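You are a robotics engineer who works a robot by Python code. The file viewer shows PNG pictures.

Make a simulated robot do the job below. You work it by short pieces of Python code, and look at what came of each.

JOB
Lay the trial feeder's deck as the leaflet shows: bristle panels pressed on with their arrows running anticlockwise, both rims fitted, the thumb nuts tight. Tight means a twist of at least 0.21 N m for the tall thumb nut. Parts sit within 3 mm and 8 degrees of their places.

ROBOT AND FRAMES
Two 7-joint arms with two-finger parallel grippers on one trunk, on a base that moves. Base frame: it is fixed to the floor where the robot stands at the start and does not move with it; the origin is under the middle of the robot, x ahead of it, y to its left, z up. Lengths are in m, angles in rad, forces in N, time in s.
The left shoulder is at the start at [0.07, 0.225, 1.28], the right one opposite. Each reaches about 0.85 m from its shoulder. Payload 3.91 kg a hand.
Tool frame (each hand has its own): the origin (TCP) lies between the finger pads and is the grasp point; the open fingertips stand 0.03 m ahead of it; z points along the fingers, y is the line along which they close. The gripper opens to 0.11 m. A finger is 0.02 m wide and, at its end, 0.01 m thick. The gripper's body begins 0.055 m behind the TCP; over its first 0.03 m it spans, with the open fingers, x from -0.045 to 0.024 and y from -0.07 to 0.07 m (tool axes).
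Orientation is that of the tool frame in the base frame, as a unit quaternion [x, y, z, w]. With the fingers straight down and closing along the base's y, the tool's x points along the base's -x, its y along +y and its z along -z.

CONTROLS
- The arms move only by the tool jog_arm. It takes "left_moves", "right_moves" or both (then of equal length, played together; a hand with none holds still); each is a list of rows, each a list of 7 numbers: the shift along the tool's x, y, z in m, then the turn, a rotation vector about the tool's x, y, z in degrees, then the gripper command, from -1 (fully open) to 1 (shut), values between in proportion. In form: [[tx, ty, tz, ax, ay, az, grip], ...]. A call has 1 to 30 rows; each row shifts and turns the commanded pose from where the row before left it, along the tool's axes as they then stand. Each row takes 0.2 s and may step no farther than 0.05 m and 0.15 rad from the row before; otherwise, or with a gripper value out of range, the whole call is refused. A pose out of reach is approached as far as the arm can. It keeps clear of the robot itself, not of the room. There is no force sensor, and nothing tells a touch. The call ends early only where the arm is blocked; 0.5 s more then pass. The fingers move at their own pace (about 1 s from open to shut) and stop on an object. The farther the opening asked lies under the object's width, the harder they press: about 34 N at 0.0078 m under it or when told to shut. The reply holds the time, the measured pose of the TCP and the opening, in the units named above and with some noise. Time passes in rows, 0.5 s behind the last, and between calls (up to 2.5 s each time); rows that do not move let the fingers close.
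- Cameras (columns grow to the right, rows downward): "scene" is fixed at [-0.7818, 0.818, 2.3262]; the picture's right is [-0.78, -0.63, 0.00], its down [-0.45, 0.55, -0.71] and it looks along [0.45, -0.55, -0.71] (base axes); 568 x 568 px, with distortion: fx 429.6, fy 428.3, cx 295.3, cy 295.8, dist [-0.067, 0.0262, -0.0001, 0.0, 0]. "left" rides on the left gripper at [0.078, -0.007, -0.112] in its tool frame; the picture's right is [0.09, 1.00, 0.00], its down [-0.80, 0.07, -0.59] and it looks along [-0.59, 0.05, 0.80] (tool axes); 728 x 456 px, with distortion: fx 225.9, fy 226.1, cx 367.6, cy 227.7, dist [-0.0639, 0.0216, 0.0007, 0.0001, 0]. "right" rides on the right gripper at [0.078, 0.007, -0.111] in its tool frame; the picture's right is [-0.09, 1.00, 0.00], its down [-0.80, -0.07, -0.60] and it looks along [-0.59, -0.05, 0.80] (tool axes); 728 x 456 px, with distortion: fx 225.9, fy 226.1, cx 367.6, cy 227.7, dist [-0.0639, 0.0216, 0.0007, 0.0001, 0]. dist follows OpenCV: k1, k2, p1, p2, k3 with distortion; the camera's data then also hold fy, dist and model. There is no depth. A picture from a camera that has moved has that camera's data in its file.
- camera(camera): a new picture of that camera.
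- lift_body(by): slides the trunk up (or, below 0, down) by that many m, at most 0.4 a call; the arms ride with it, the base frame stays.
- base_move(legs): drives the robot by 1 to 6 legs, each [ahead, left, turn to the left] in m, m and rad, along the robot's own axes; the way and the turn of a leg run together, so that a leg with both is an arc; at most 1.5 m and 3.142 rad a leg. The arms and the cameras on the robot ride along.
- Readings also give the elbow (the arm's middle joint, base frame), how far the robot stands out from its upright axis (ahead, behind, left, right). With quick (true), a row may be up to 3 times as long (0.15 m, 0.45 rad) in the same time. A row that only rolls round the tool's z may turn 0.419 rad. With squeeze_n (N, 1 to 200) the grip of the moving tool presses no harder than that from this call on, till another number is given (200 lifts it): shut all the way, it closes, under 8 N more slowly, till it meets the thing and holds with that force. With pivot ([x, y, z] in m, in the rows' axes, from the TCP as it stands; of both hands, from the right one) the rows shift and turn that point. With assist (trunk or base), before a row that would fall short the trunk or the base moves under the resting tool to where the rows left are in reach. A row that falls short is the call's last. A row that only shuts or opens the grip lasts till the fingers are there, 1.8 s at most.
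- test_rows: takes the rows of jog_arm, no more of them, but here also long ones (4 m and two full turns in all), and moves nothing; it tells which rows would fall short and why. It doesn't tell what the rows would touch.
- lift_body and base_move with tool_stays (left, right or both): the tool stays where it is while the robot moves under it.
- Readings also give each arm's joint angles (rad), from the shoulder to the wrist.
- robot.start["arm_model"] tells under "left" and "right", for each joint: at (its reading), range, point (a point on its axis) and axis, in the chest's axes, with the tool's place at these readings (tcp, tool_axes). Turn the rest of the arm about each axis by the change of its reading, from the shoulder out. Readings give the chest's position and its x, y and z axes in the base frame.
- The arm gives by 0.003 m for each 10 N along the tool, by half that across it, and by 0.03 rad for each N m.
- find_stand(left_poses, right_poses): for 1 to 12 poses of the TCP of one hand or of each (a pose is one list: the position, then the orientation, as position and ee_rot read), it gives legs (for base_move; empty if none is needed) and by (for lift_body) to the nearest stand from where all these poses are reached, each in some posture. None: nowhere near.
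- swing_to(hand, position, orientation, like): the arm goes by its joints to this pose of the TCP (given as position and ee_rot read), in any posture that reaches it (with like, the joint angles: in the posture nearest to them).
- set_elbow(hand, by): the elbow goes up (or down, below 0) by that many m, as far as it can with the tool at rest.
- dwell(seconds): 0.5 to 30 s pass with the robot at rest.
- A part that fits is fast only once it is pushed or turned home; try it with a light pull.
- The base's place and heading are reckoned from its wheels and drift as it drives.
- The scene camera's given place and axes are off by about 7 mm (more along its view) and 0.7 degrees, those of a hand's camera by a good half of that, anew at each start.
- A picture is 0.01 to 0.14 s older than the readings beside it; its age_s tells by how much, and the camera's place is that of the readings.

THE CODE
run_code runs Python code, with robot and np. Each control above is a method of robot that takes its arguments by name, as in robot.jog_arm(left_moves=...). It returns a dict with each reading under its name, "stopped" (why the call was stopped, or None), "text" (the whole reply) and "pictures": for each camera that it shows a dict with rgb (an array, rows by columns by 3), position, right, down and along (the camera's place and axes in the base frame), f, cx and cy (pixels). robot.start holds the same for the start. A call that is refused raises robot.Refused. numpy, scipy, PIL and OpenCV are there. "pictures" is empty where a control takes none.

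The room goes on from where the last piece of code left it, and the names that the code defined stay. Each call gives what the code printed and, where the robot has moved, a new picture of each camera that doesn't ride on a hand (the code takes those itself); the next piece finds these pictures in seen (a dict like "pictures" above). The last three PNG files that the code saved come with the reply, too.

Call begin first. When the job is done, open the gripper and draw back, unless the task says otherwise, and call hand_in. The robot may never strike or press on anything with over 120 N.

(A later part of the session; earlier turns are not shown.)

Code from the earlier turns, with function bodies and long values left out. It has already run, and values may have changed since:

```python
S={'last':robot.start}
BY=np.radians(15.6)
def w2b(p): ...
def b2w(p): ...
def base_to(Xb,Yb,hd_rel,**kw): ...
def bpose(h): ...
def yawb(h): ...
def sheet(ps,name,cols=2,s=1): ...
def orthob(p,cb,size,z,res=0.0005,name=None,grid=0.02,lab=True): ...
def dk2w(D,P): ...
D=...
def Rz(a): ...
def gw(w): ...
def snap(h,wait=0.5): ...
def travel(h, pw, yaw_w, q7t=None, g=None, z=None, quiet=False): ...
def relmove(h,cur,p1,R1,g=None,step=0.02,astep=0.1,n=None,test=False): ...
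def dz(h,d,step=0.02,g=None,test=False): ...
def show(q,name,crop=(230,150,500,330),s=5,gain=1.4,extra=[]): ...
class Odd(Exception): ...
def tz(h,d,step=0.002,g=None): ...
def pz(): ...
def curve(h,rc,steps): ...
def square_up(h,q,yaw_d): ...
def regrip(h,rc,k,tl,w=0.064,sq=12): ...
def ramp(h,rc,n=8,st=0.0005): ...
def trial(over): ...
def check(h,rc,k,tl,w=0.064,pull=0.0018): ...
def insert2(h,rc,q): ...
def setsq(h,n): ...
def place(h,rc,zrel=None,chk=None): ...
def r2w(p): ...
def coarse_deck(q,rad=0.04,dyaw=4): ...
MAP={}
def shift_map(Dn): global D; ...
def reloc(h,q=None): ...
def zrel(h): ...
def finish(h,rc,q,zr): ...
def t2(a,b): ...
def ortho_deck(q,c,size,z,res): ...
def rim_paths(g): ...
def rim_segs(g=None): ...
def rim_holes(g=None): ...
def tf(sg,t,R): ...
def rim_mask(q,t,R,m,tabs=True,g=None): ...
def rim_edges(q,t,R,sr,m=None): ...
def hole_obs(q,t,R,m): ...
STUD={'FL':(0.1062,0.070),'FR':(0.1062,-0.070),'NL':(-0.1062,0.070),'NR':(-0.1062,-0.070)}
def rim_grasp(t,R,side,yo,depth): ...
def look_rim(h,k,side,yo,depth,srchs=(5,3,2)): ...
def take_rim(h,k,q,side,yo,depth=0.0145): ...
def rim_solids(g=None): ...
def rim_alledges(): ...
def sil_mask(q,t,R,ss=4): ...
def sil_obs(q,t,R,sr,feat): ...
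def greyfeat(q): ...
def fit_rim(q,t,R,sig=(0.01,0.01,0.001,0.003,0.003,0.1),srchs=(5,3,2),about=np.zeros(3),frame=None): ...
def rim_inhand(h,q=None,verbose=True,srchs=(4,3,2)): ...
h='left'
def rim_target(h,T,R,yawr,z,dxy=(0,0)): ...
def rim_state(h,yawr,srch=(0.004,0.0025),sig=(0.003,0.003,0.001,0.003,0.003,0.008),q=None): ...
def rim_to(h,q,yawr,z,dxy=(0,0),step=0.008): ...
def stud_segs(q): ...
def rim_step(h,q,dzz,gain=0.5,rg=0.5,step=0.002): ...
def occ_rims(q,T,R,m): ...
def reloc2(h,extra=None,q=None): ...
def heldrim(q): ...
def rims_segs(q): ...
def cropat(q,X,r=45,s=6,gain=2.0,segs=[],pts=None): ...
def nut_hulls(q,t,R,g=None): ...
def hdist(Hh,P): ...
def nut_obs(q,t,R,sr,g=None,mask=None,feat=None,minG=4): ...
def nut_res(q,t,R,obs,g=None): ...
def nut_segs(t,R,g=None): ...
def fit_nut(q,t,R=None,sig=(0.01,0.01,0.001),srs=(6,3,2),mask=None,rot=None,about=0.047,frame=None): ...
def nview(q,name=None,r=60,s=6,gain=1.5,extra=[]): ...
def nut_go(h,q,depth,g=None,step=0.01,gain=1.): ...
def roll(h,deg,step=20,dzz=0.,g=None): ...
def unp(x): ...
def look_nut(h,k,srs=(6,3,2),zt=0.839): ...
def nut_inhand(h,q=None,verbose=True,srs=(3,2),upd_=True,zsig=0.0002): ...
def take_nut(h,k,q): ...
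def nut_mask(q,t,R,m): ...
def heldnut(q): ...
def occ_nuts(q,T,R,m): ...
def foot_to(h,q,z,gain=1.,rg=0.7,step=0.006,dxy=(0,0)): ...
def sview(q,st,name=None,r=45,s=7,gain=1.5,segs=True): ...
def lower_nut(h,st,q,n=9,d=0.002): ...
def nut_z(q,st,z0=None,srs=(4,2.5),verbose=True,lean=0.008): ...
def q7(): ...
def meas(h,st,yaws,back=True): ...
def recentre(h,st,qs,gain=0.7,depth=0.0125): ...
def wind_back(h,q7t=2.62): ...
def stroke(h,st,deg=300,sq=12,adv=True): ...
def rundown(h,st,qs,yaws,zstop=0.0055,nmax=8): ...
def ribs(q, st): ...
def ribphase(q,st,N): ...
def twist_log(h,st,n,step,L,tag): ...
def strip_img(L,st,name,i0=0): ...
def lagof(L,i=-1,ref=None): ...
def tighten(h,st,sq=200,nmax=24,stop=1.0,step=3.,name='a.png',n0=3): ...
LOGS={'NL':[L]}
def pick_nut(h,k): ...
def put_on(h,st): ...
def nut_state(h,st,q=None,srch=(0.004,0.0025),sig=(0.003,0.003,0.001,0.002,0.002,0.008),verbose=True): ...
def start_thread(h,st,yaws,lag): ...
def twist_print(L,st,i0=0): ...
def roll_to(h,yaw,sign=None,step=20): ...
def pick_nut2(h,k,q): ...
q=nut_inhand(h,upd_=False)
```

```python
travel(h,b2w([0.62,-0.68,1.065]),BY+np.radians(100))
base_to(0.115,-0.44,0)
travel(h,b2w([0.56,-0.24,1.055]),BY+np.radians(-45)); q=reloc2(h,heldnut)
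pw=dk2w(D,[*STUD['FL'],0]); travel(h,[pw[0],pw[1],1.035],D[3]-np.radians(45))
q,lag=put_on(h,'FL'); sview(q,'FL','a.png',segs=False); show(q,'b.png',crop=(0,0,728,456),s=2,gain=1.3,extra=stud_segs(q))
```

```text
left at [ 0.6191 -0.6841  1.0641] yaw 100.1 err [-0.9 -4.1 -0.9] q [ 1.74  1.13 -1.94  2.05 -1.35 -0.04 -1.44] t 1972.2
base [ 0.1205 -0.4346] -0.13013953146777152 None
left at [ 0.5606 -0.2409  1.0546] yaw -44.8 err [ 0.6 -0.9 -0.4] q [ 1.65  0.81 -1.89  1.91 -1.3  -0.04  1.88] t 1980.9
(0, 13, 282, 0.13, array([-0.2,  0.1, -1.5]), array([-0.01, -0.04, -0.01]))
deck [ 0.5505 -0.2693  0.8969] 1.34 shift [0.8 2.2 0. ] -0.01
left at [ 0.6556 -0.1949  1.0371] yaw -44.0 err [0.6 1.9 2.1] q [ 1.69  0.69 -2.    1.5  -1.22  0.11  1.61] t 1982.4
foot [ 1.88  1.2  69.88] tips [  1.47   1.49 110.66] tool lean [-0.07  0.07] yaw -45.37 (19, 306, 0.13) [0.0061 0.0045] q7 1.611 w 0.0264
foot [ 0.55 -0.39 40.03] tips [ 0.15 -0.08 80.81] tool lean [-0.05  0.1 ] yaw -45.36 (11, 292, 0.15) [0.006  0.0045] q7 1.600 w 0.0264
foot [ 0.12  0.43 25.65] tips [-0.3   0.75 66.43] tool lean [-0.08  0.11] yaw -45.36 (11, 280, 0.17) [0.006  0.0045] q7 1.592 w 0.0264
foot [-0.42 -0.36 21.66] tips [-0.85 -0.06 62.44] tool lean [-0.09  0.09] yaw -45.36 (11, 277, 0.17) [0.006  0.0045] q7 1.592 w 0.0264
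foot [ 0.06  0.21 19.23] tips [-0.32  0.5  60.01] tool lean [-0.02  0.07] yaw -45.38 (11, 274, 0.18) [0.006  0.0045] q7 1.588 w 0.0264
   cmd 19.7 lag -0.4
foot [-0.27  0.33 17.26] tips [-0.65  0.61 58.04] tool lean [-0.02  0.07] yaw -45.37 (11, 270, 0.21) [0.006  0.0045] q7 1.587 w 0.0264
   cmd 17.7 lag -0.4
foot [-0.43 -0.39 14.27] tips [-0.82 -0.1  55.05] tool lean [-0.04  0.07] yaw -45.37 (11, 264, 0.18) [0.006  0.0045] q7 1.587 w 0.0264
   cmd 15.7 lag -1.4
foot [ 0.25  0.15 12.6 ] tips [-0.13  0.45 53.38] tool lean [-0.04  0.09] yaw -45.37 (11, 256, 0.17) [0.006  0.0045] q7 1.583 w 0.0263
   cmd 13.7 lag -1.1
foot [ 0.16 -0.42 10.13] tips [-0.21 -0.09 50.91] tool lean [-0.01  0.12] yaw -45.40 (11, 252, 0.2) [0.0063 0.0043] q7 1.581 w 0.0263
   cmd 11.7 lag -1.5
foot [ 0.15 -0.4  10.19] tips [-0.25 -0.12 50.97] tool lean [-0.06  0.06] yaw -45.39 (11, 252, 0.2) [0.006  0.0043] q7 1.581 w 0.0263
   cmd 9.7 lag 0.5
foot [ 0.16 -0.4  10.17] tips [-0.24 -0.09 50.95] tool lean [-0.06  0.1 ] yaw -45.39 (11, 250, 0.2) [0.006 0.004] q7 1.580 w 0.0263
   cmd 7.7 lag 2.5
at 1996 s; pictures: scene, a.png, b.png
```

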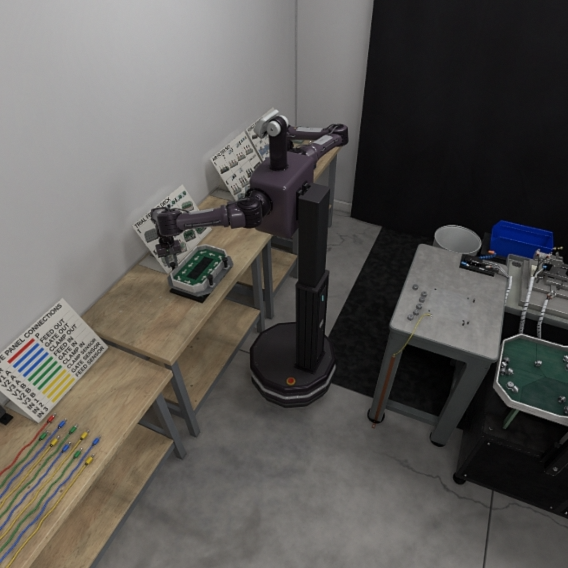

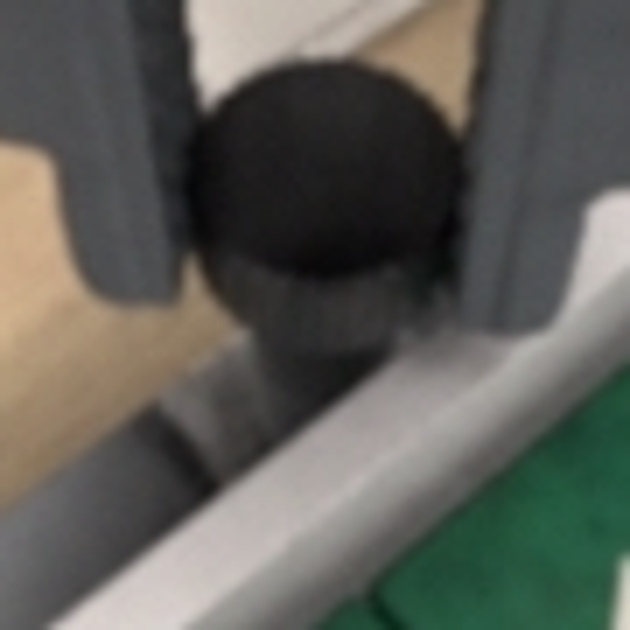

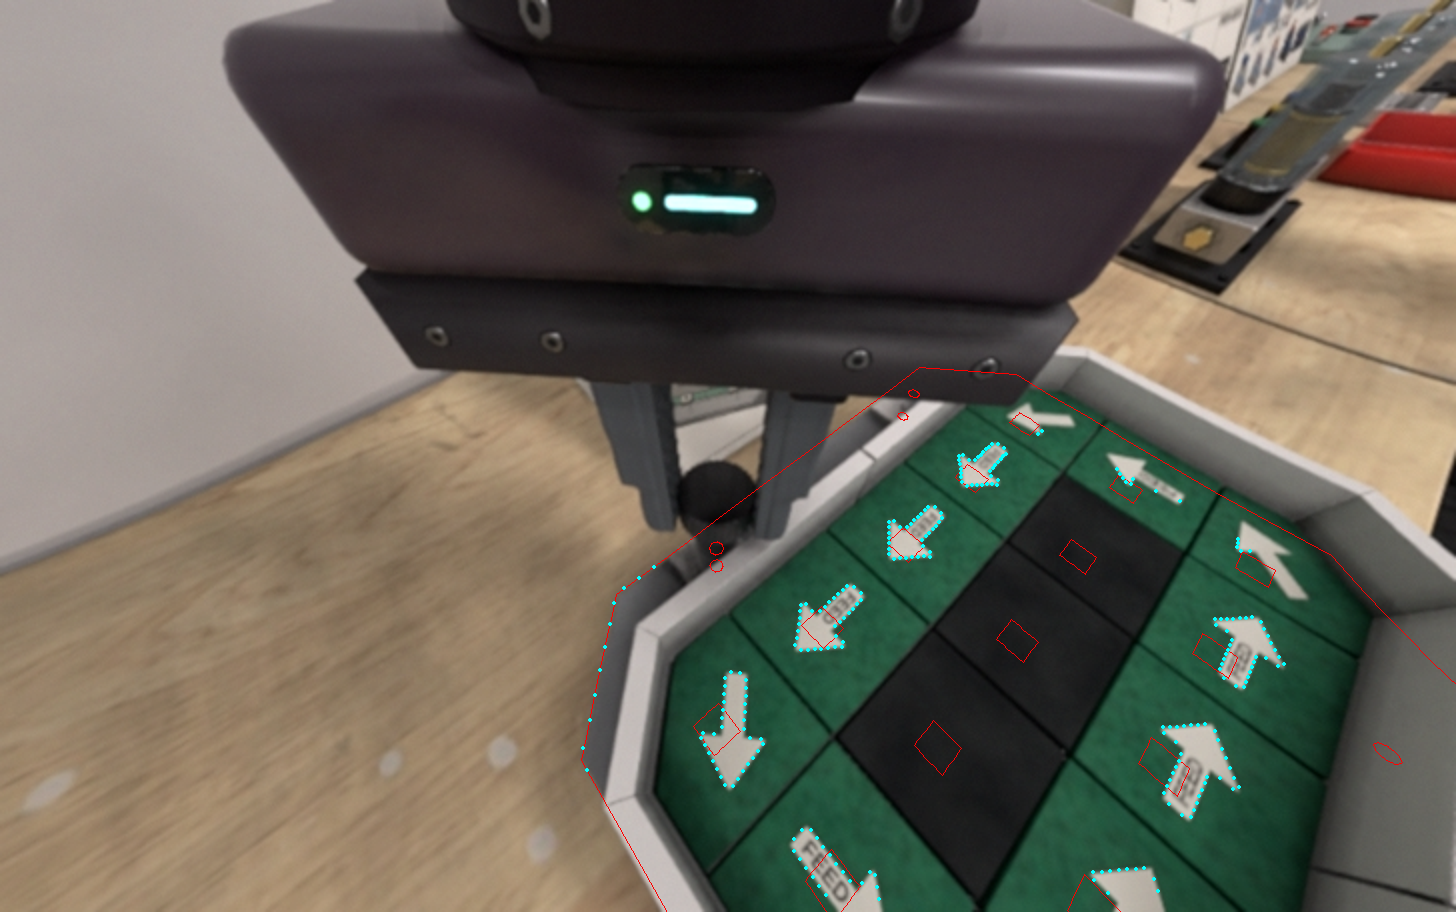

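```python
qs=start_thread(h,'FL',(90,-90,-45),lag+0.001)
qs=rundown(h,'FL',qs,(90,-90,-45),zstop=0.0063)
nview(qs[0],'a.png')
```

```text
foot [0.48 0.09 9.74] tips [ 0.25 -0.39 50.51] tool lean [-0.29 -0.06] yaw 75.13 (13, 165, 0.19) [0.0067 0.0042] q7 -2.501 w 0.0263
 tips [-0.84  0.36 51.91] tool lean [ 0.05 -0.21] yaw 89.82 (13, 177, 0.15) [0.006  0.0045] q7 -2.272 w 0.0422
  nut foot z 9.10 top [ 0.16 -0.39 62.5 ] 40 0.14
 tips [ 0.09  0.21 51.52] tool lean [ 0.31 -0.13] yaw -90.09 (34, 158, 0.15) [0.006  0.0045] q7 0.665 w 0.0422
  nut foot z 9.08 top [ 0.    0.21 62.48] 42 0.13
 tips [-0.57  0.68 51.68] tool lean [ 0.14 -0.09] yaw -44.62 (11, 261, 0.17) [0.0059 0.0045] q7 1.456 w 0.0422
  nut foot z 9.29 top [-0.18  0.05 62.69] 41 0.11
foot z 8.25 (-0.91) tips [-0.59  0.28 49.65] tops [np.float64(61.6), np.float64(61.6), np.float64(61.8)] t 2025.5
foot z 7.34 (-0.90) tips [-0.14  0.42 48.33] tops [np.float64(60.7), np.float64(60.5), np.float64(61.1)] t 2042.3
foot z 6.63 (-0.72) tips [-0.53 -0.2  47.43] tops [np.float64(59.9), np.float64(60.0), np.float64(60.1)] t 2058.9
foot z 5.80 (-0.83) tips [ 0.03 -0.07 46.68] tops [np.float64(59.0), np.float64(59.3), np.float64(59.3)] t 2075.3
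at 2075 s; pictures: scene, a.png
```

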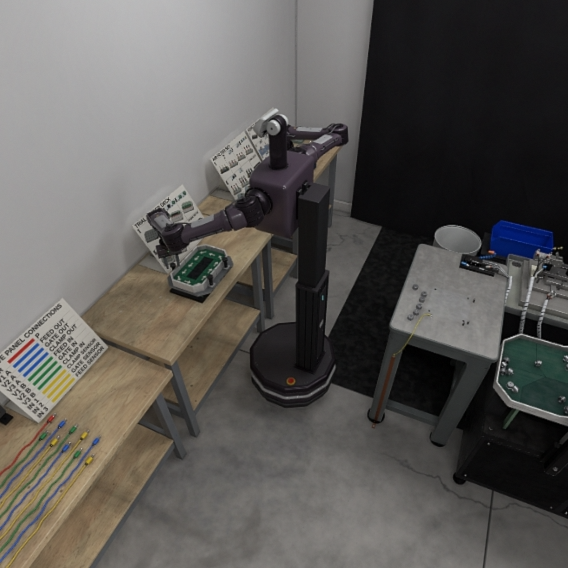

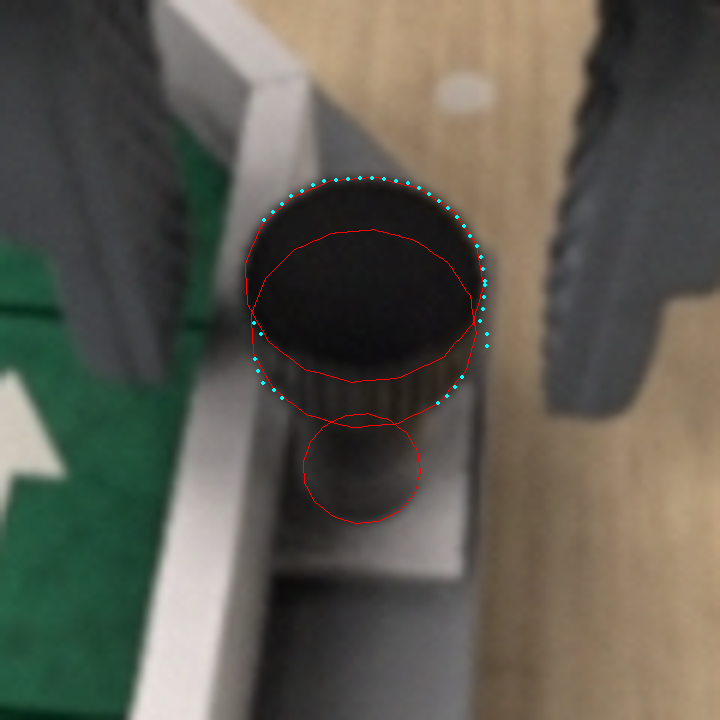

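```python
recentre(h,'FL',qs); stroke(h,'FL',sq=14); qs=meas(h,'FL',(90,-90,-45)); recentre(h,'FL',qs); roll_to(h,-5)
L=tighten(h,'FL',nmax=70); LOGS['FL']=[L]
```

```text
tips [-0.3   0.25 45.01] tool lean [-0.1   0.03] yaw 90.20 (14, 168, 0.16) [0.006  0.0045] q7 -2.262 w 0.0417
  nut foot z 5.57 top [ 0.31 -0.23 58.97] 41 0.19
 tips [ 0.14 -0.4  45.11] tool lean [-0.25 -0.03] yaw -90.09 (36, 154, 0.16) [0.0059 0.0045] q7 0.660 w 0.0417
  nut foot z 5.58 top [ 0.06  0.17 58.98] 38 0.11
 tips [ 0.43  0.23 45.57] tool lean [-0.1   0.08] yaw -45.00 (11, 251, 0.22) [0.0059 0.0045] q7 1.412 w 0.0417
  nut foot z 5.70 top [-0.23  0.08 59.1 ] 42 0.11
o3: lag -0.03/-0.06 w41.7 rib 2.8(0.4)   o6: lag -0.10/-0.16 w41.7 rib -5.0(0.3)   o9: lag 0.11/0.09 w41.7 rib 1.0(0.3)
g12: lag 0.15/0.11 w26.0 rib 2.5(0.3)   g15: lag 0.09/0.13 w26.0 rib -1.2(0.2)   g18: lag 0.34/0.38 w26.0 rib -2.1(0.4)
g21: lag 0.08/-0.07 w26.0 rib -4.1(0.2)   g24: lag 0.26/0.17 w26.0 rib 3.8(0.3)   g27: lag 0.28/0.29 w26.0 rib 0.8(0.4)
g30: lag 0.22/0.16 w26.0 rib -1.7(0.4)   g33: lag 0.26/0.13 w26.0 rib -4.8(0.5)   g36: lag 0.21/0.21 w26.0 rib 2.1(0.6)
g39: lag 0.31/0.29 w26.0 rib 0.4(0.7)   g42: lag 0.41/0.31 w26.0 rib -2.9(0.9)   g45: lag 0.28/0.23 w26.0 rib 4.8(1.2)
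g48: lag 0.27/0.22 w26.0 rib 1.7(1.4)   g51: lag 0.26/0.21 w26.0 rib -1.4(1.3)   g54: lag 0.61/0.53 w26.0 rib -4.2(1.6)
g57: lag 0.78/0.80 w26.2 rib 4.1(1.9)   g60: lag 1.39/1.44 w26.1 rib 3.3(1.4)   o60: lag -0.13/-0.05 w42.3 rib 3.4(1.5)
o63: lag 0.16/0.18 w42.3 rib 3.1(1.6)   o66: lag -0.01/0.00 w42.3 rib 2.7(1.7)
peak lag 1.44 deg
at 2123 s; pictures: scene, a.png
```

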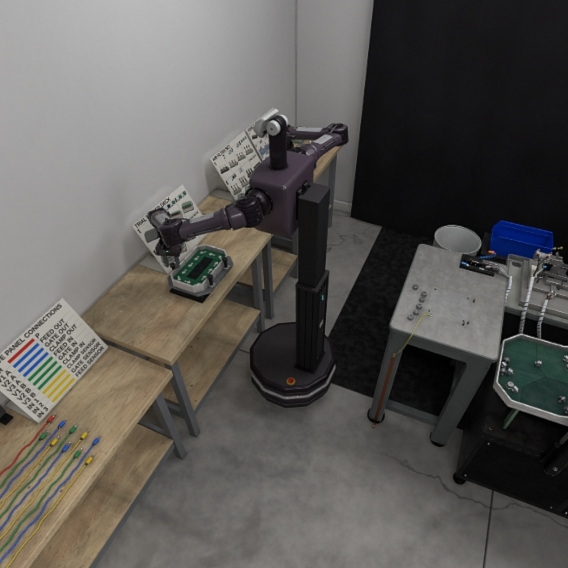

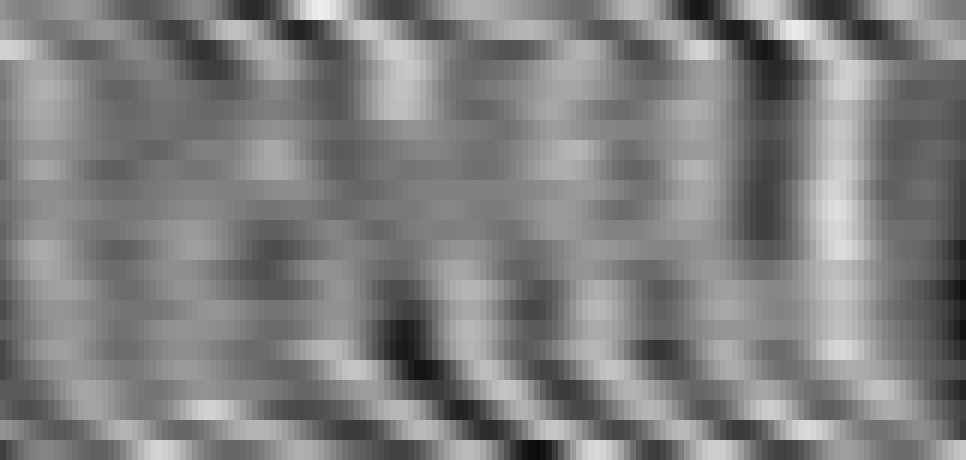

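```python
tz(h,-0.03,step=0.01); travel(h,b2w([0.52,-0.20,1.055]),BY+np.radians(-135))
base_to(0.125,-0.68,-35)
print(bpose(h)[0],yawb(h),S['last']['left_joint angles'])
travel(h,b2w([0.58,-0.42,1.045]),BY+np.radians(150)); q=reloc(h)
n=w2b(MAP['N3'][:3]); print(n)
travel(h,b2w([n[0]-0.02,n[1],1.04]),BY+np.radians(-80),g=gw(0.05))
q=look_nut(h,'N3'); sheet([q],'b.png',cols=1,s=2); nview(q,'a.png')
```

```text
left at [ 0.5187 -0.2     1.0544] yaw -135.1 err [-1.3  0.  -0.6] q [ 1.65  1.   -1.91  2.07 -1.31 -0.1   0.27] t 2126.8
base [ 0.1239 -0.6781] -34.56490301883025 None
[ 0.5865 -0.7111  1.0544] -169.8340659512006 [1.646, 0.998, -1.906, 2.07, -1.314, -0.099, 0.267]
left at [ 0.5813 -0.4187  1.045 ] yaw 149.9 err [1.3 1.3 0. ] q [ 1.42  2.05 -1.76  2.19 -1.26 -0.13 -1.38] t 2132.9
(0, 27, 209, 0.21, array([-0.2, -0. , -0.3]), array([-0.07, -0.03,  0.17]))
deck [ 0.5482 -0.2663  0.8969] 1.52 shift [-2.2  3.   0. ] 0.17
[ 0.7023 -0.7064  0.8885]
left at [ 0.6821 -0.7105  1.0404] yaw -79.9 err [-0.3 -4.1  0.4] q [ 1.53  0.98 -1.78  1.71 -1.34 -0.07  1.52] t 2137.3
N3 [ 0.7043 -0.7096  0.839 ] (31, 8, 0.11) head top in tool [ -3.35  19.88 148.37] tool tilt [0.18 0.37]
at 2138 s; pictures: scene, b.png, a.png
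```

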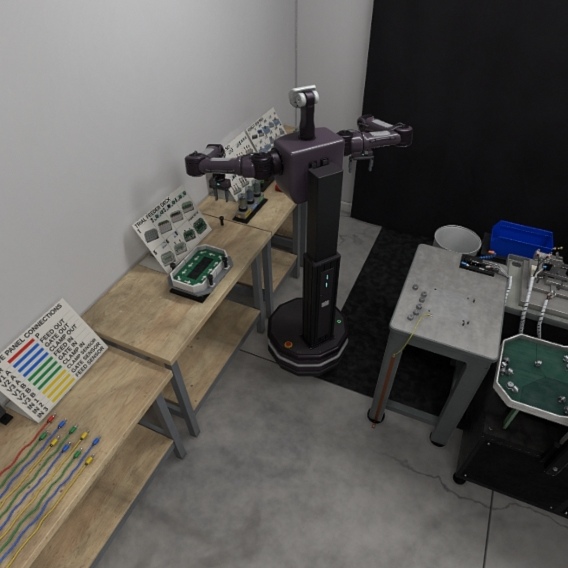

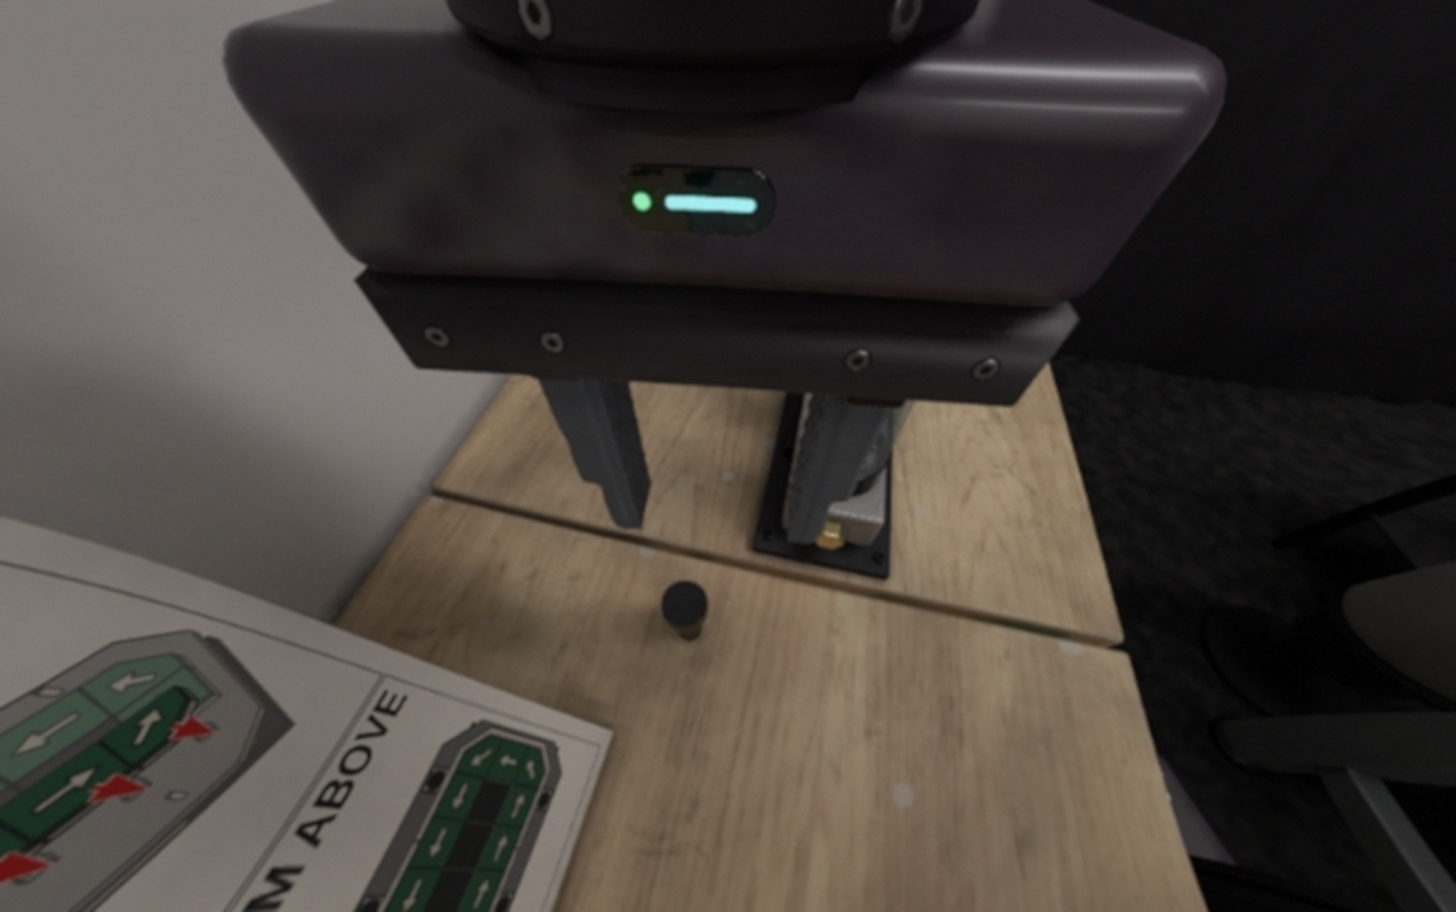

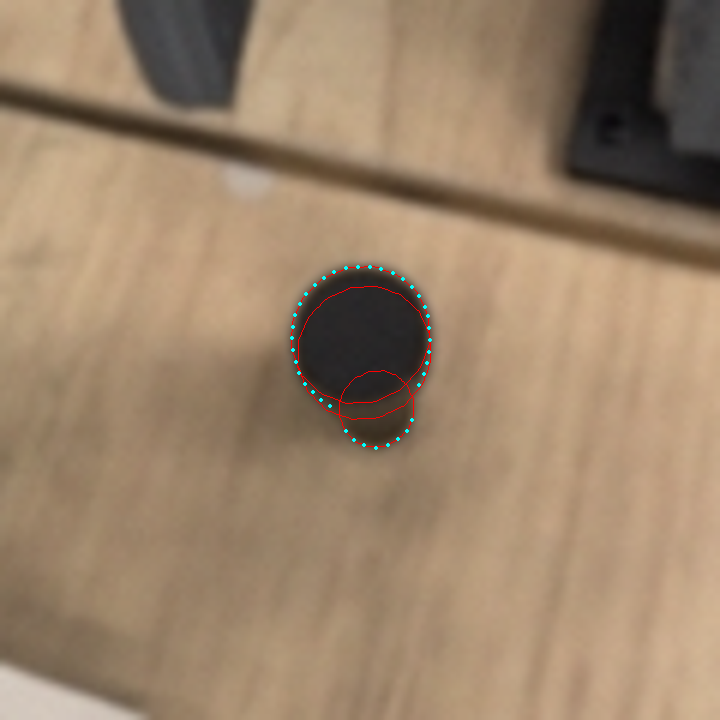

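```python
nut_go(h,q,-0.02,g=gw(0.05),step=0.015); q=look_nut(h,'N3'); q=pick_nut2(h,'N3',q)
dz(h,0.06,step=0.015); dz(h,0.06,step=0.03)
travel(h,b2w([0.62,-0.68,1.065]),BY+np.radians(-90))
base_to(0.115,-0.58,0)
travel(h,b2w([0.56,-0.30,1.055]),BY+np.radians(-20)); q=reloc2(h,heldnut)
pw=dk2w(D,[*STUD['FR'],0]); travel(h,[pw[0],pw[1],1.035],D[3]-np.radians(5))
q=nut_state(h,'FR'); nut_inhand(h,q,upd_=False); show(q,'b.png',crop=(0,0,728,456),s=2,gain=1.3,extra=stud_segs(q))
```

```text
N3 [ 0.7028 -0.7093  0.8388] (45, 17, 0.09) head top in tool [-1.31  0.78 48.86] tool tilt [-0.18 -0.18]
N3 [ 0.7023 -0.7089  0.8395] (53, 22, 0.11) head top in tool [ 0.08 -1.15 19.05] tool tilt [-0.16 -0.1 ]
N3 [ 0.703  -0.709   0.8394] (53, 22, 0.08) head top in tool [-0.02 -0.71 18.42] tool tilt [-0.29 -0.1 ]
N3 [ 0.703  -0.709   0.8394] (53, 22, 0.09) head top in tool [-0.12 -0.18 18.78] tool tilt [-0.29 -0.11]
0.0338
soft 0.0265
0.0266
firm 0.0258
in hand N3 top [-0.43 -0.38 18.78] foot [-0.43  0.01 72.18] (12, 19, 0.11) 0.0258
in hand N3 top [-0.39  0.04 18.77] foot [-0.46  0.04 72.17] (11, 19, 0.05) 0.0258
left at [ 0.6201 -0.6789  1.0631] yaw -89.8 err [ 0.1  1.1 -1.9] q [ 1.59  1.13 -1.82  2.03 -1.35 -0.1   1.49] t 2153.6
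base [ 0.1139 -0.5786] -0.5312099880593482 None
left at [ 0.5598 -0.3005  1.055 ] yaw -20.0 err [-0.2 -0.5  0. ] q [ 1.6   1.05 -1.85  1.88 -1.32 -0.08  2.06] t 2158.0
(0, 4, 319, 0.13, array([-0.4,  0.4, -0.1]), array([-0.01, -0.01,  0.12]))
deck [ 0.547  -0.2659  0.8969] 1.63 shift [-1.3  0.4  0. ] 0.12
left at [ 0.6547 -0.33    1.0349] yaw -3.4 err [-0.5  2.8 -0.1] q [ 1.58  0.72 -1.89  1.44 -1.26  0.04  2.25] t 2159.6
foot [ 0.09  0.7  66.04] tips [ -0.22   0.84 108.21] tool lean [0.2  0.19] yaw -5.24 (19, 226, 0.12) [0.0062 0.0044] q7 2.244 w 0.0258
in hand N3 top [-0.31  0.24 18.78] foot [-0.46 -0.01 72.18] (11, 19, 0.14) 0.0258
at 2160 s; pictures: scene, a.png, b.png
```

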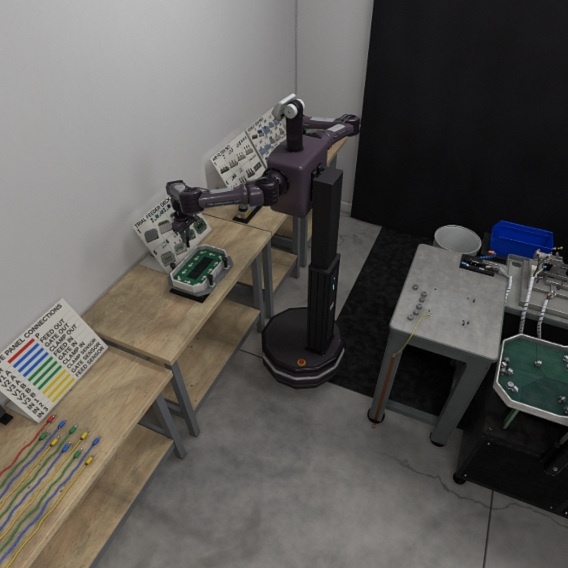

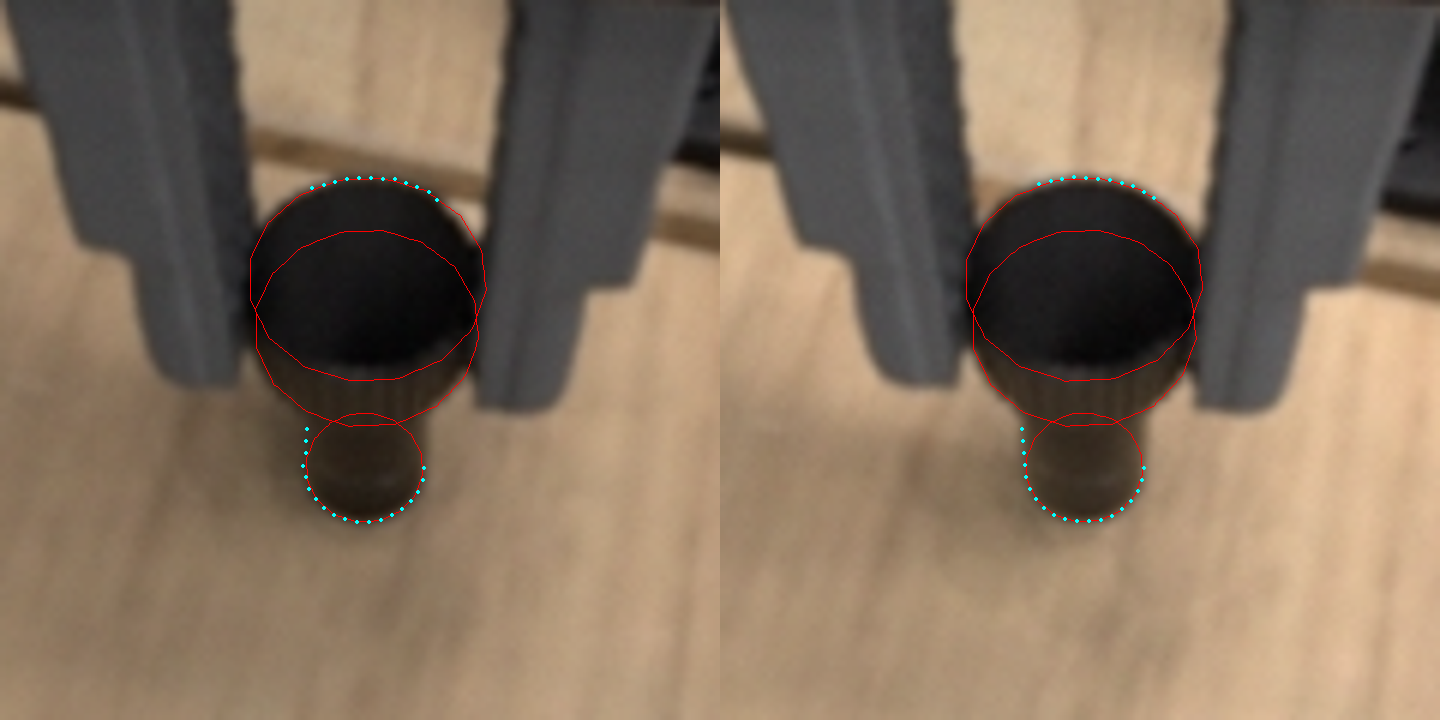

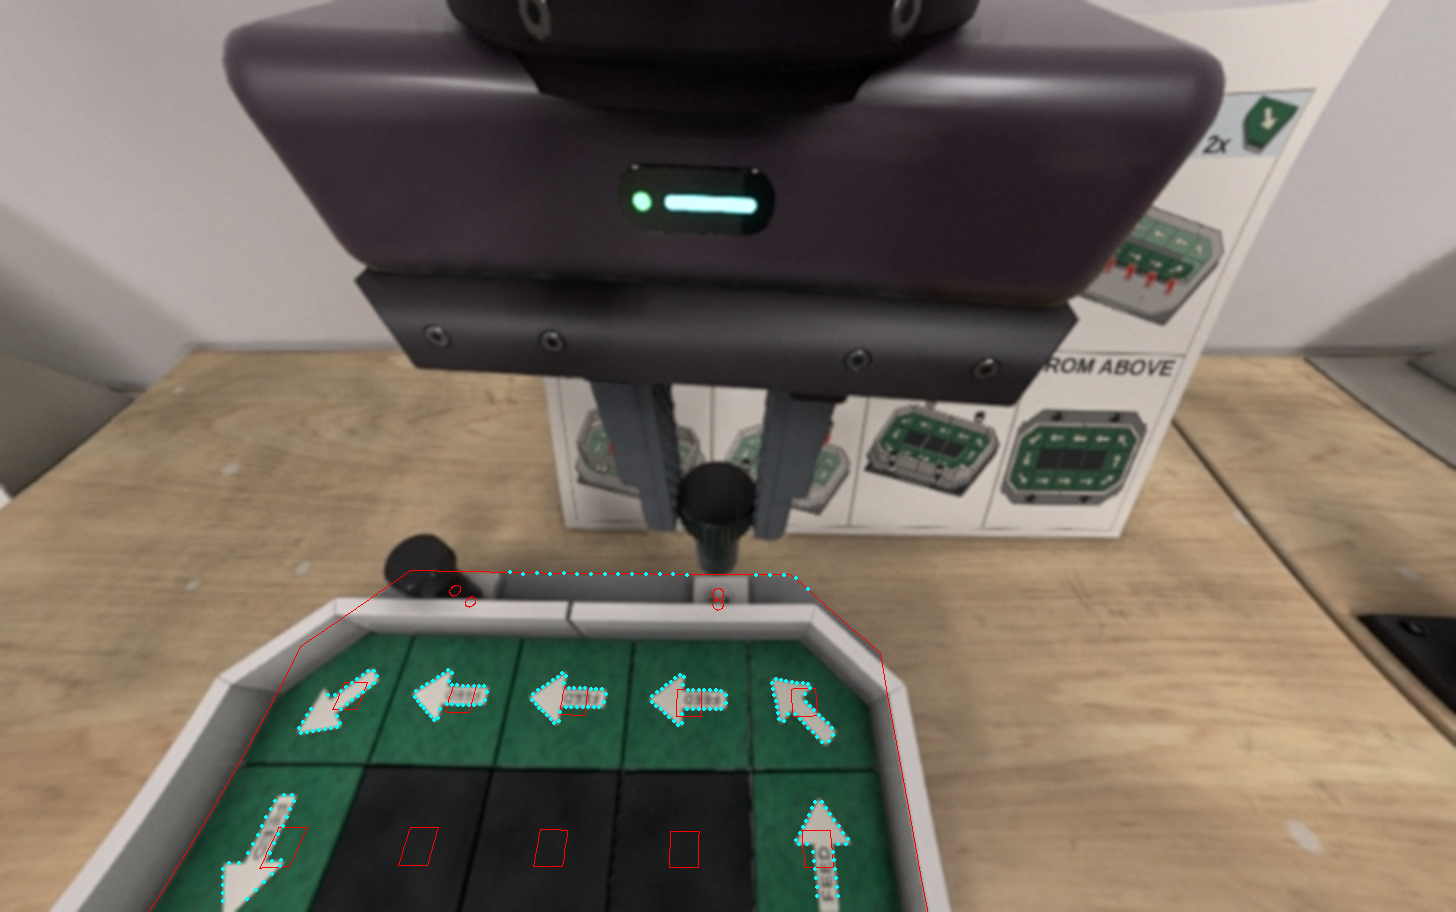

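```python
q,lag=put_on(h,'FR'); sview(q,'FR','a.png',segs=False)
```

```text
foot [-0.19  1.02 66.33] tips [ -0.5    1.17 108.5 ] tool lean [0.2 0.2] yaw -5.25 (18, 224, 0.13) [0.0061 0.0044] q7 2.244 w 0.0258
foot [ 0.   -0.74 38.67] tips [-0.4  -0.63 80.84] tool lean [0.07 0.14] yaw -5.26 (13, 213, 0.14) [0.006  0.0045] q7 2.229 w 0.0258
foot [ 0.54  0.33 26.44] tips [-0.21  0.33 68.61] tool lean [-0.4  0. ] yaw -5.26 (11, 204, 0.15) [0.006  0.0045] q7 2.222 w 0.0258
foot [ 0.58 -0.1  21.13] tips [ 0.04 -0.11 63.3 ] tool lean [-0.11 -0.02] yaw -5.24 (11, 207, 0.16) [0.006  0.0045] q7 2.218 w 0.0258
foot [ 0.22  0.21 18.14] tips [-0.34  0.2  60.32] tool lean [-0.13 -0.02] yaw -5.23 (11, 204, 0.17) [0.006  0.0045] q7 2.217 w 0.0258
   cmd 19.1 lag -1.0
foot [ 0.4  -0.56 16.56] tips [-0.21 -0.56 58.73] tool lean [-0.2 -0. ] yaw -5.24 (11, 206, 0.16) [0.006  0.0045] q7 2.217 w 0.0258
   cmd 17.1 lag -0.6
foot [ 0.24 -0.42 14.8 ] tips [-0.33 -0.42 56.97] tool lean [-0.15  0.  ] yaw -5.23 (11, 200, 0.16) [0.006  0.0045] q7 2.215 w 0.0258
   cmd 15.1 lag -0.3
foot [ 0.75  0.15 13.46] tips [ 0.13  0.17 55.63] tool lean [-0.22  0.02] yaw -5.24 (11, 202, 0.17) [0.006  0.0045] q7 2.211 w 0.0258
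   cmd 13.1 lag 0.3
foot [ 0.37  0.04 11.49] tips [-0.33  0.07 53.66] tool lean [-0.33  0.03] yaw -5.25 (11, 203, 0.17) [0.006  0.0044] q7 2.210 w 0.0258
   cmd 11.1 lag 0.4
foot [ 0.16 -0.42  9.55] tips [-0.49 -0.35 51.72] tool lean [-0.26  0.08] yaw -5.26 (11, 198, 0.17) [0.0061 0.0042] q7 2.210 w 0.0258
   cmd 9.1 lag 0.4
foot [ 0.16 -0.42  9.5 ] tips [-0.44 -0.37 51.67] tool lean [-0.19  0.07] yaw -5.26 (11, 198, 0.16) [0.0054 0.0039] q7 2.206 w 0.0258
   cmd 7.1 lag 2.4
at 2173 s; pictures: scene, a.png
```

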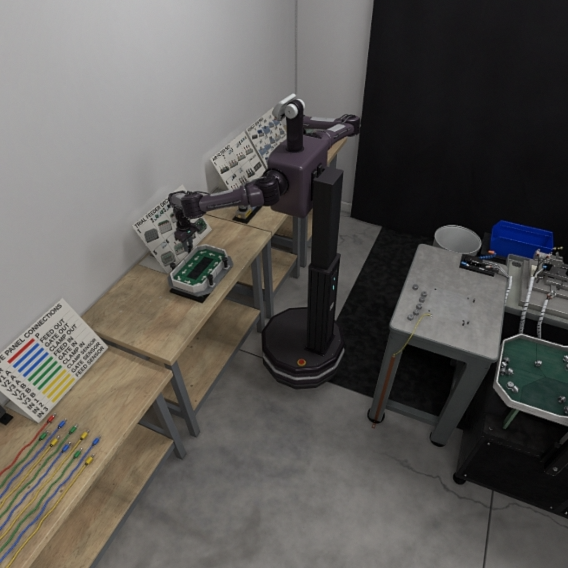

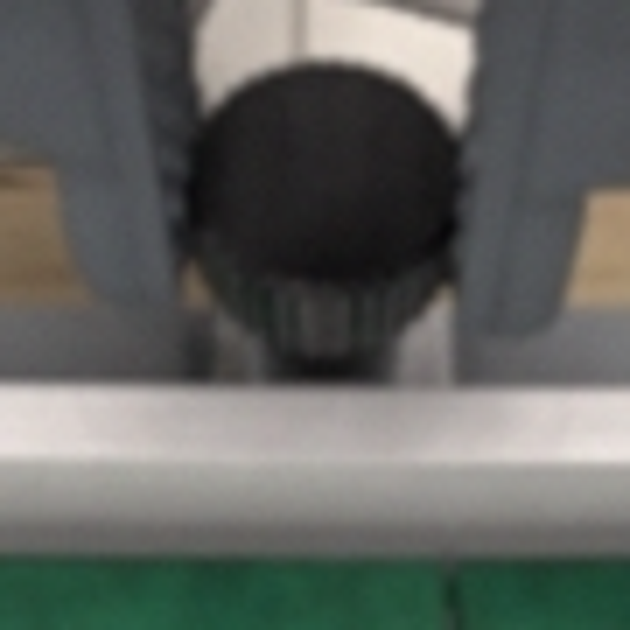

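```python
qs=start_thread(h,'FR',(95,-90,0),lag+0.0005)
qs=rundown(h,'FR',qs,(95,-90,0),zstop=0.0063)
nview(qs[0],'a.png')
```

```text
foot [0.1  0.23 8.26] tips [ 0.12 -0.26 50.43] tool lean [ 0.08 -0.04] yaw 79.79 (34, 184, 0.17) [0.0059 0.0043] q7 -2.487 w 0.0258
 tips [ 0.46 -0.02 51.13] tool lean [ 0.54 -0.24] yaw 95.25 (30, 128, 0.14) [0.0061 0.0044] q7 -2.248 w 0.0421
  nut foot z 8.36 top [-0.27 -0.12 61.76] 36 0.24
 tips [-0.44  0.67 51.57] tool lean [ 0.17 -0.04] yaw -90.14 (14, 178, 0.13) [0.0059 0.0045] q7 0.578 w 0.0421
  nut foot z 9.59 top [-0.34  0.13 62.98] 43 0.12
 tips [-0.35 -0.13 52.  ] tool lean [ 0.17 -0.01] yaw -0.10 (8, 205, 0.18) [0.0059 0.0045] q7 2.145 w 0.0421
  nut foot z 8.84 top [-0.15 -0.27 62.24] 42 0.07
foot z 8.07 (-0.86) tips [ 0.23 -0.04 49.84] tops [np.float64(60.9), np.float64(61.9), np.float64(61.5)] t 2203.9
foot z 7.16 (-0.91) tips [-0.2   0.05 47.85] tops [np.float64(59.9), np.float64(61.1), np.float64(60.6)] t 2220.3
foot z 6.41 (-0.75) tips [ 0.    0.1  47.62] tops [np.float64(59.3), np.float64(60.3), np.float64(59.9)] t 2236.3
foot z 5.68 (-0.73) tips [-0.11 -0.07 46.14] tops [np.float64(58.4), np.float64(59.5), np.float64(59.3)] t 2252.8
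at 2253 s; pictures: scene, a.png
```

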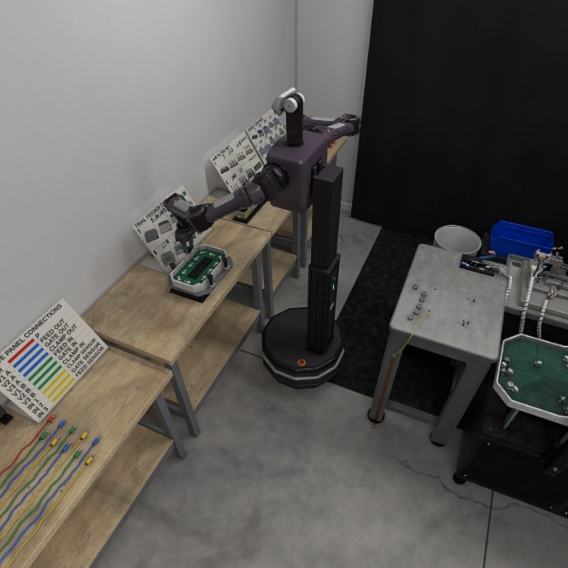

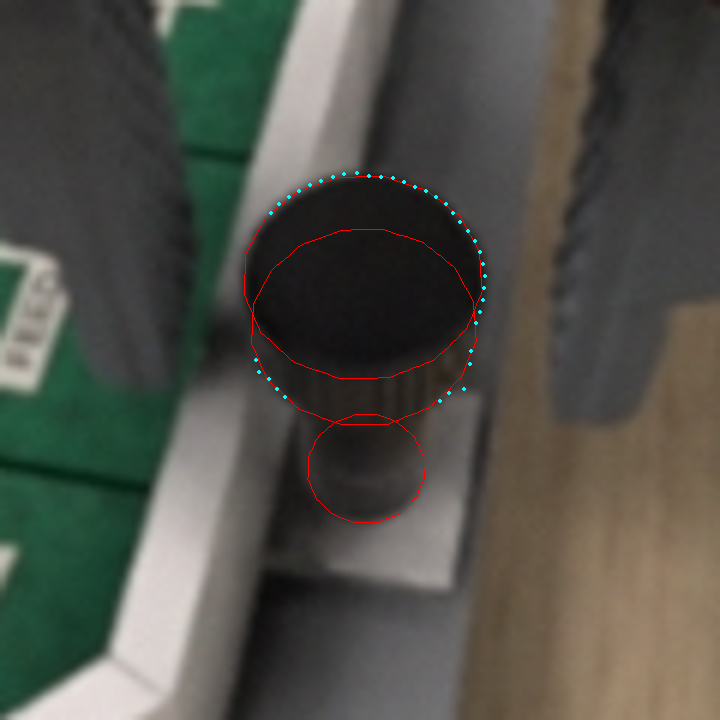

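```python
recentre(h,'FR',qs); stroke(h,'FR',sq=14); qs=meas(h,'FR',(95,-90,0)); recentre(h,'FR',qs); roll_to(h,15)
L=tighten(h,'FR',nmax=70); LOGS['FR']=[L]
```

```text
tips [ 0.26  0.47 44.37] tool lean [ 0.35 -0.24] yaw 94.80 (30, 124, 0.16) [0.0061 0.0044] q7 -2.211 w 0.0419
  nut foot z 4.76 top [-0.24 -0.03 58.16] 38 0.2
 tips [-0.97  0.59 45.69] tool lean [0.18 0.13] yaw -89.89 (14, 174, 0.15) [0.006  0.0045] q7 0.574 w 0.0419
  nut foot z 5.98 top [-0.23 -0.01 59.38] 37 0.11
 tips [-0.88 -0.05 45.43] tool lean [-0.07  0.21] yaw -0.31 (6, 198, 0.18) [0.0059 0.0045] q7 2.063 w 0.0419
  nut foot z 5.71 top [-0.22 -0.32 59.11] 41 0.07
o3: lag 0.07/-0.01 w41.9 rib 2.8(0.8)   o6: lag 0.02/0.04 w41.9 rib 2.9(0.7)   o9: lag -0.01/-0.01 w41.9 rib 2.9(0.7)
g12: lag 0.19/0.18 w26.3 rib -0.2(0.4)   g15: lag 0.27/0.16 w26.3 rib -2.8(0.3)   g18: lag 0.30/0.15 w26.3 rib 3.8(0.3)
g21: lag 0.37/0.26 w26.3 rib 0.9(0.2)   g24: lag 0.15/0.05 w26.3 rib -1.2(0.5)   g27: lag 0.12/0.06 w26.3 rib -4.0(0.2)
g30: lag 0.12/0.08 w26.3 rib 1.7(0.1)   g33: lag 0.10/-0.01 w26.3 rib 1.4(0.2)   g36: lag 0.13/0.01 w26.3 rib -2.1(0.2)
g39: lag 0.18/0.02 w26.3 rib 3.9(0.6)   g42: lag 0.10/0.04 w26.3 rib 0.9(0.2)   g45: lag 0.17/-0.07 w26.3 rib -1.3(0.6)
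g48: lag 0.18/0.04 w26.3 rib 4.6(0.4)   g51: lag 0.69/0.50 w26.3 rib 3.8(0.5)   g54: lag 0.65/0.47 w26.4 rib -3.9(0.4)
g57: lag 0.49/0.43 w26.4 rib 2.6(0.4)   g60: lag 0.11/0.04 w26.4 rib -0.6(0.4)   g63: lag 0.16/0.07 w26.4 rib -2.8(1.1)
g66: lag 0.24/0.09 w26.4 rib 3.9(1.1)   g69: lag 0.18/0.08 w26.4 rib 1.2(1.8)   g72: lag 0.20/0.04 w26.4 rib -2.0(1.6)
g75: lag 0.38/0.25 w26.4 rib -4.3(1.3)   g78: lag 0.29/0.16 w26.4 rib 2.7(1.7)   g81: lag 0.82/0.65 w26.6 rib 0.8(1.8)
g84: lag 0.94/0.88 w26.3 rib 0.8(1.5)   g87: lag 0.63/0.44 w26.5 rib 0.8(2.3)   g90: lag 0.74/0.73 w26.4 rib 0.8(1.8)
g93: lag 0.60/0.60 w25.9 rib 0.9(1.6)   g96: lag 0.21/0.10 w26.2 rib 1.0(1.7)   g99: lag 0.73/0.69 w26.0 rib 0.8(1.3)
g102: lag 0.91/0.79 w25.8 rib 0.4(1.8)   g105: lag 0.97/0.84 w26.2 rib 0.5(1.3)   o105: lag -0.05/-0.06 w41.9 rib 0.8(1.3)
o108: lag -0.07/-0.01 w41.9 rib 0.6(1.2)   o111: lag 0.04/0.05 w41.9 rib 1.3(1.0)
peak lag 0.88 deg
at 2318 s; pictures: scene, a.png
```

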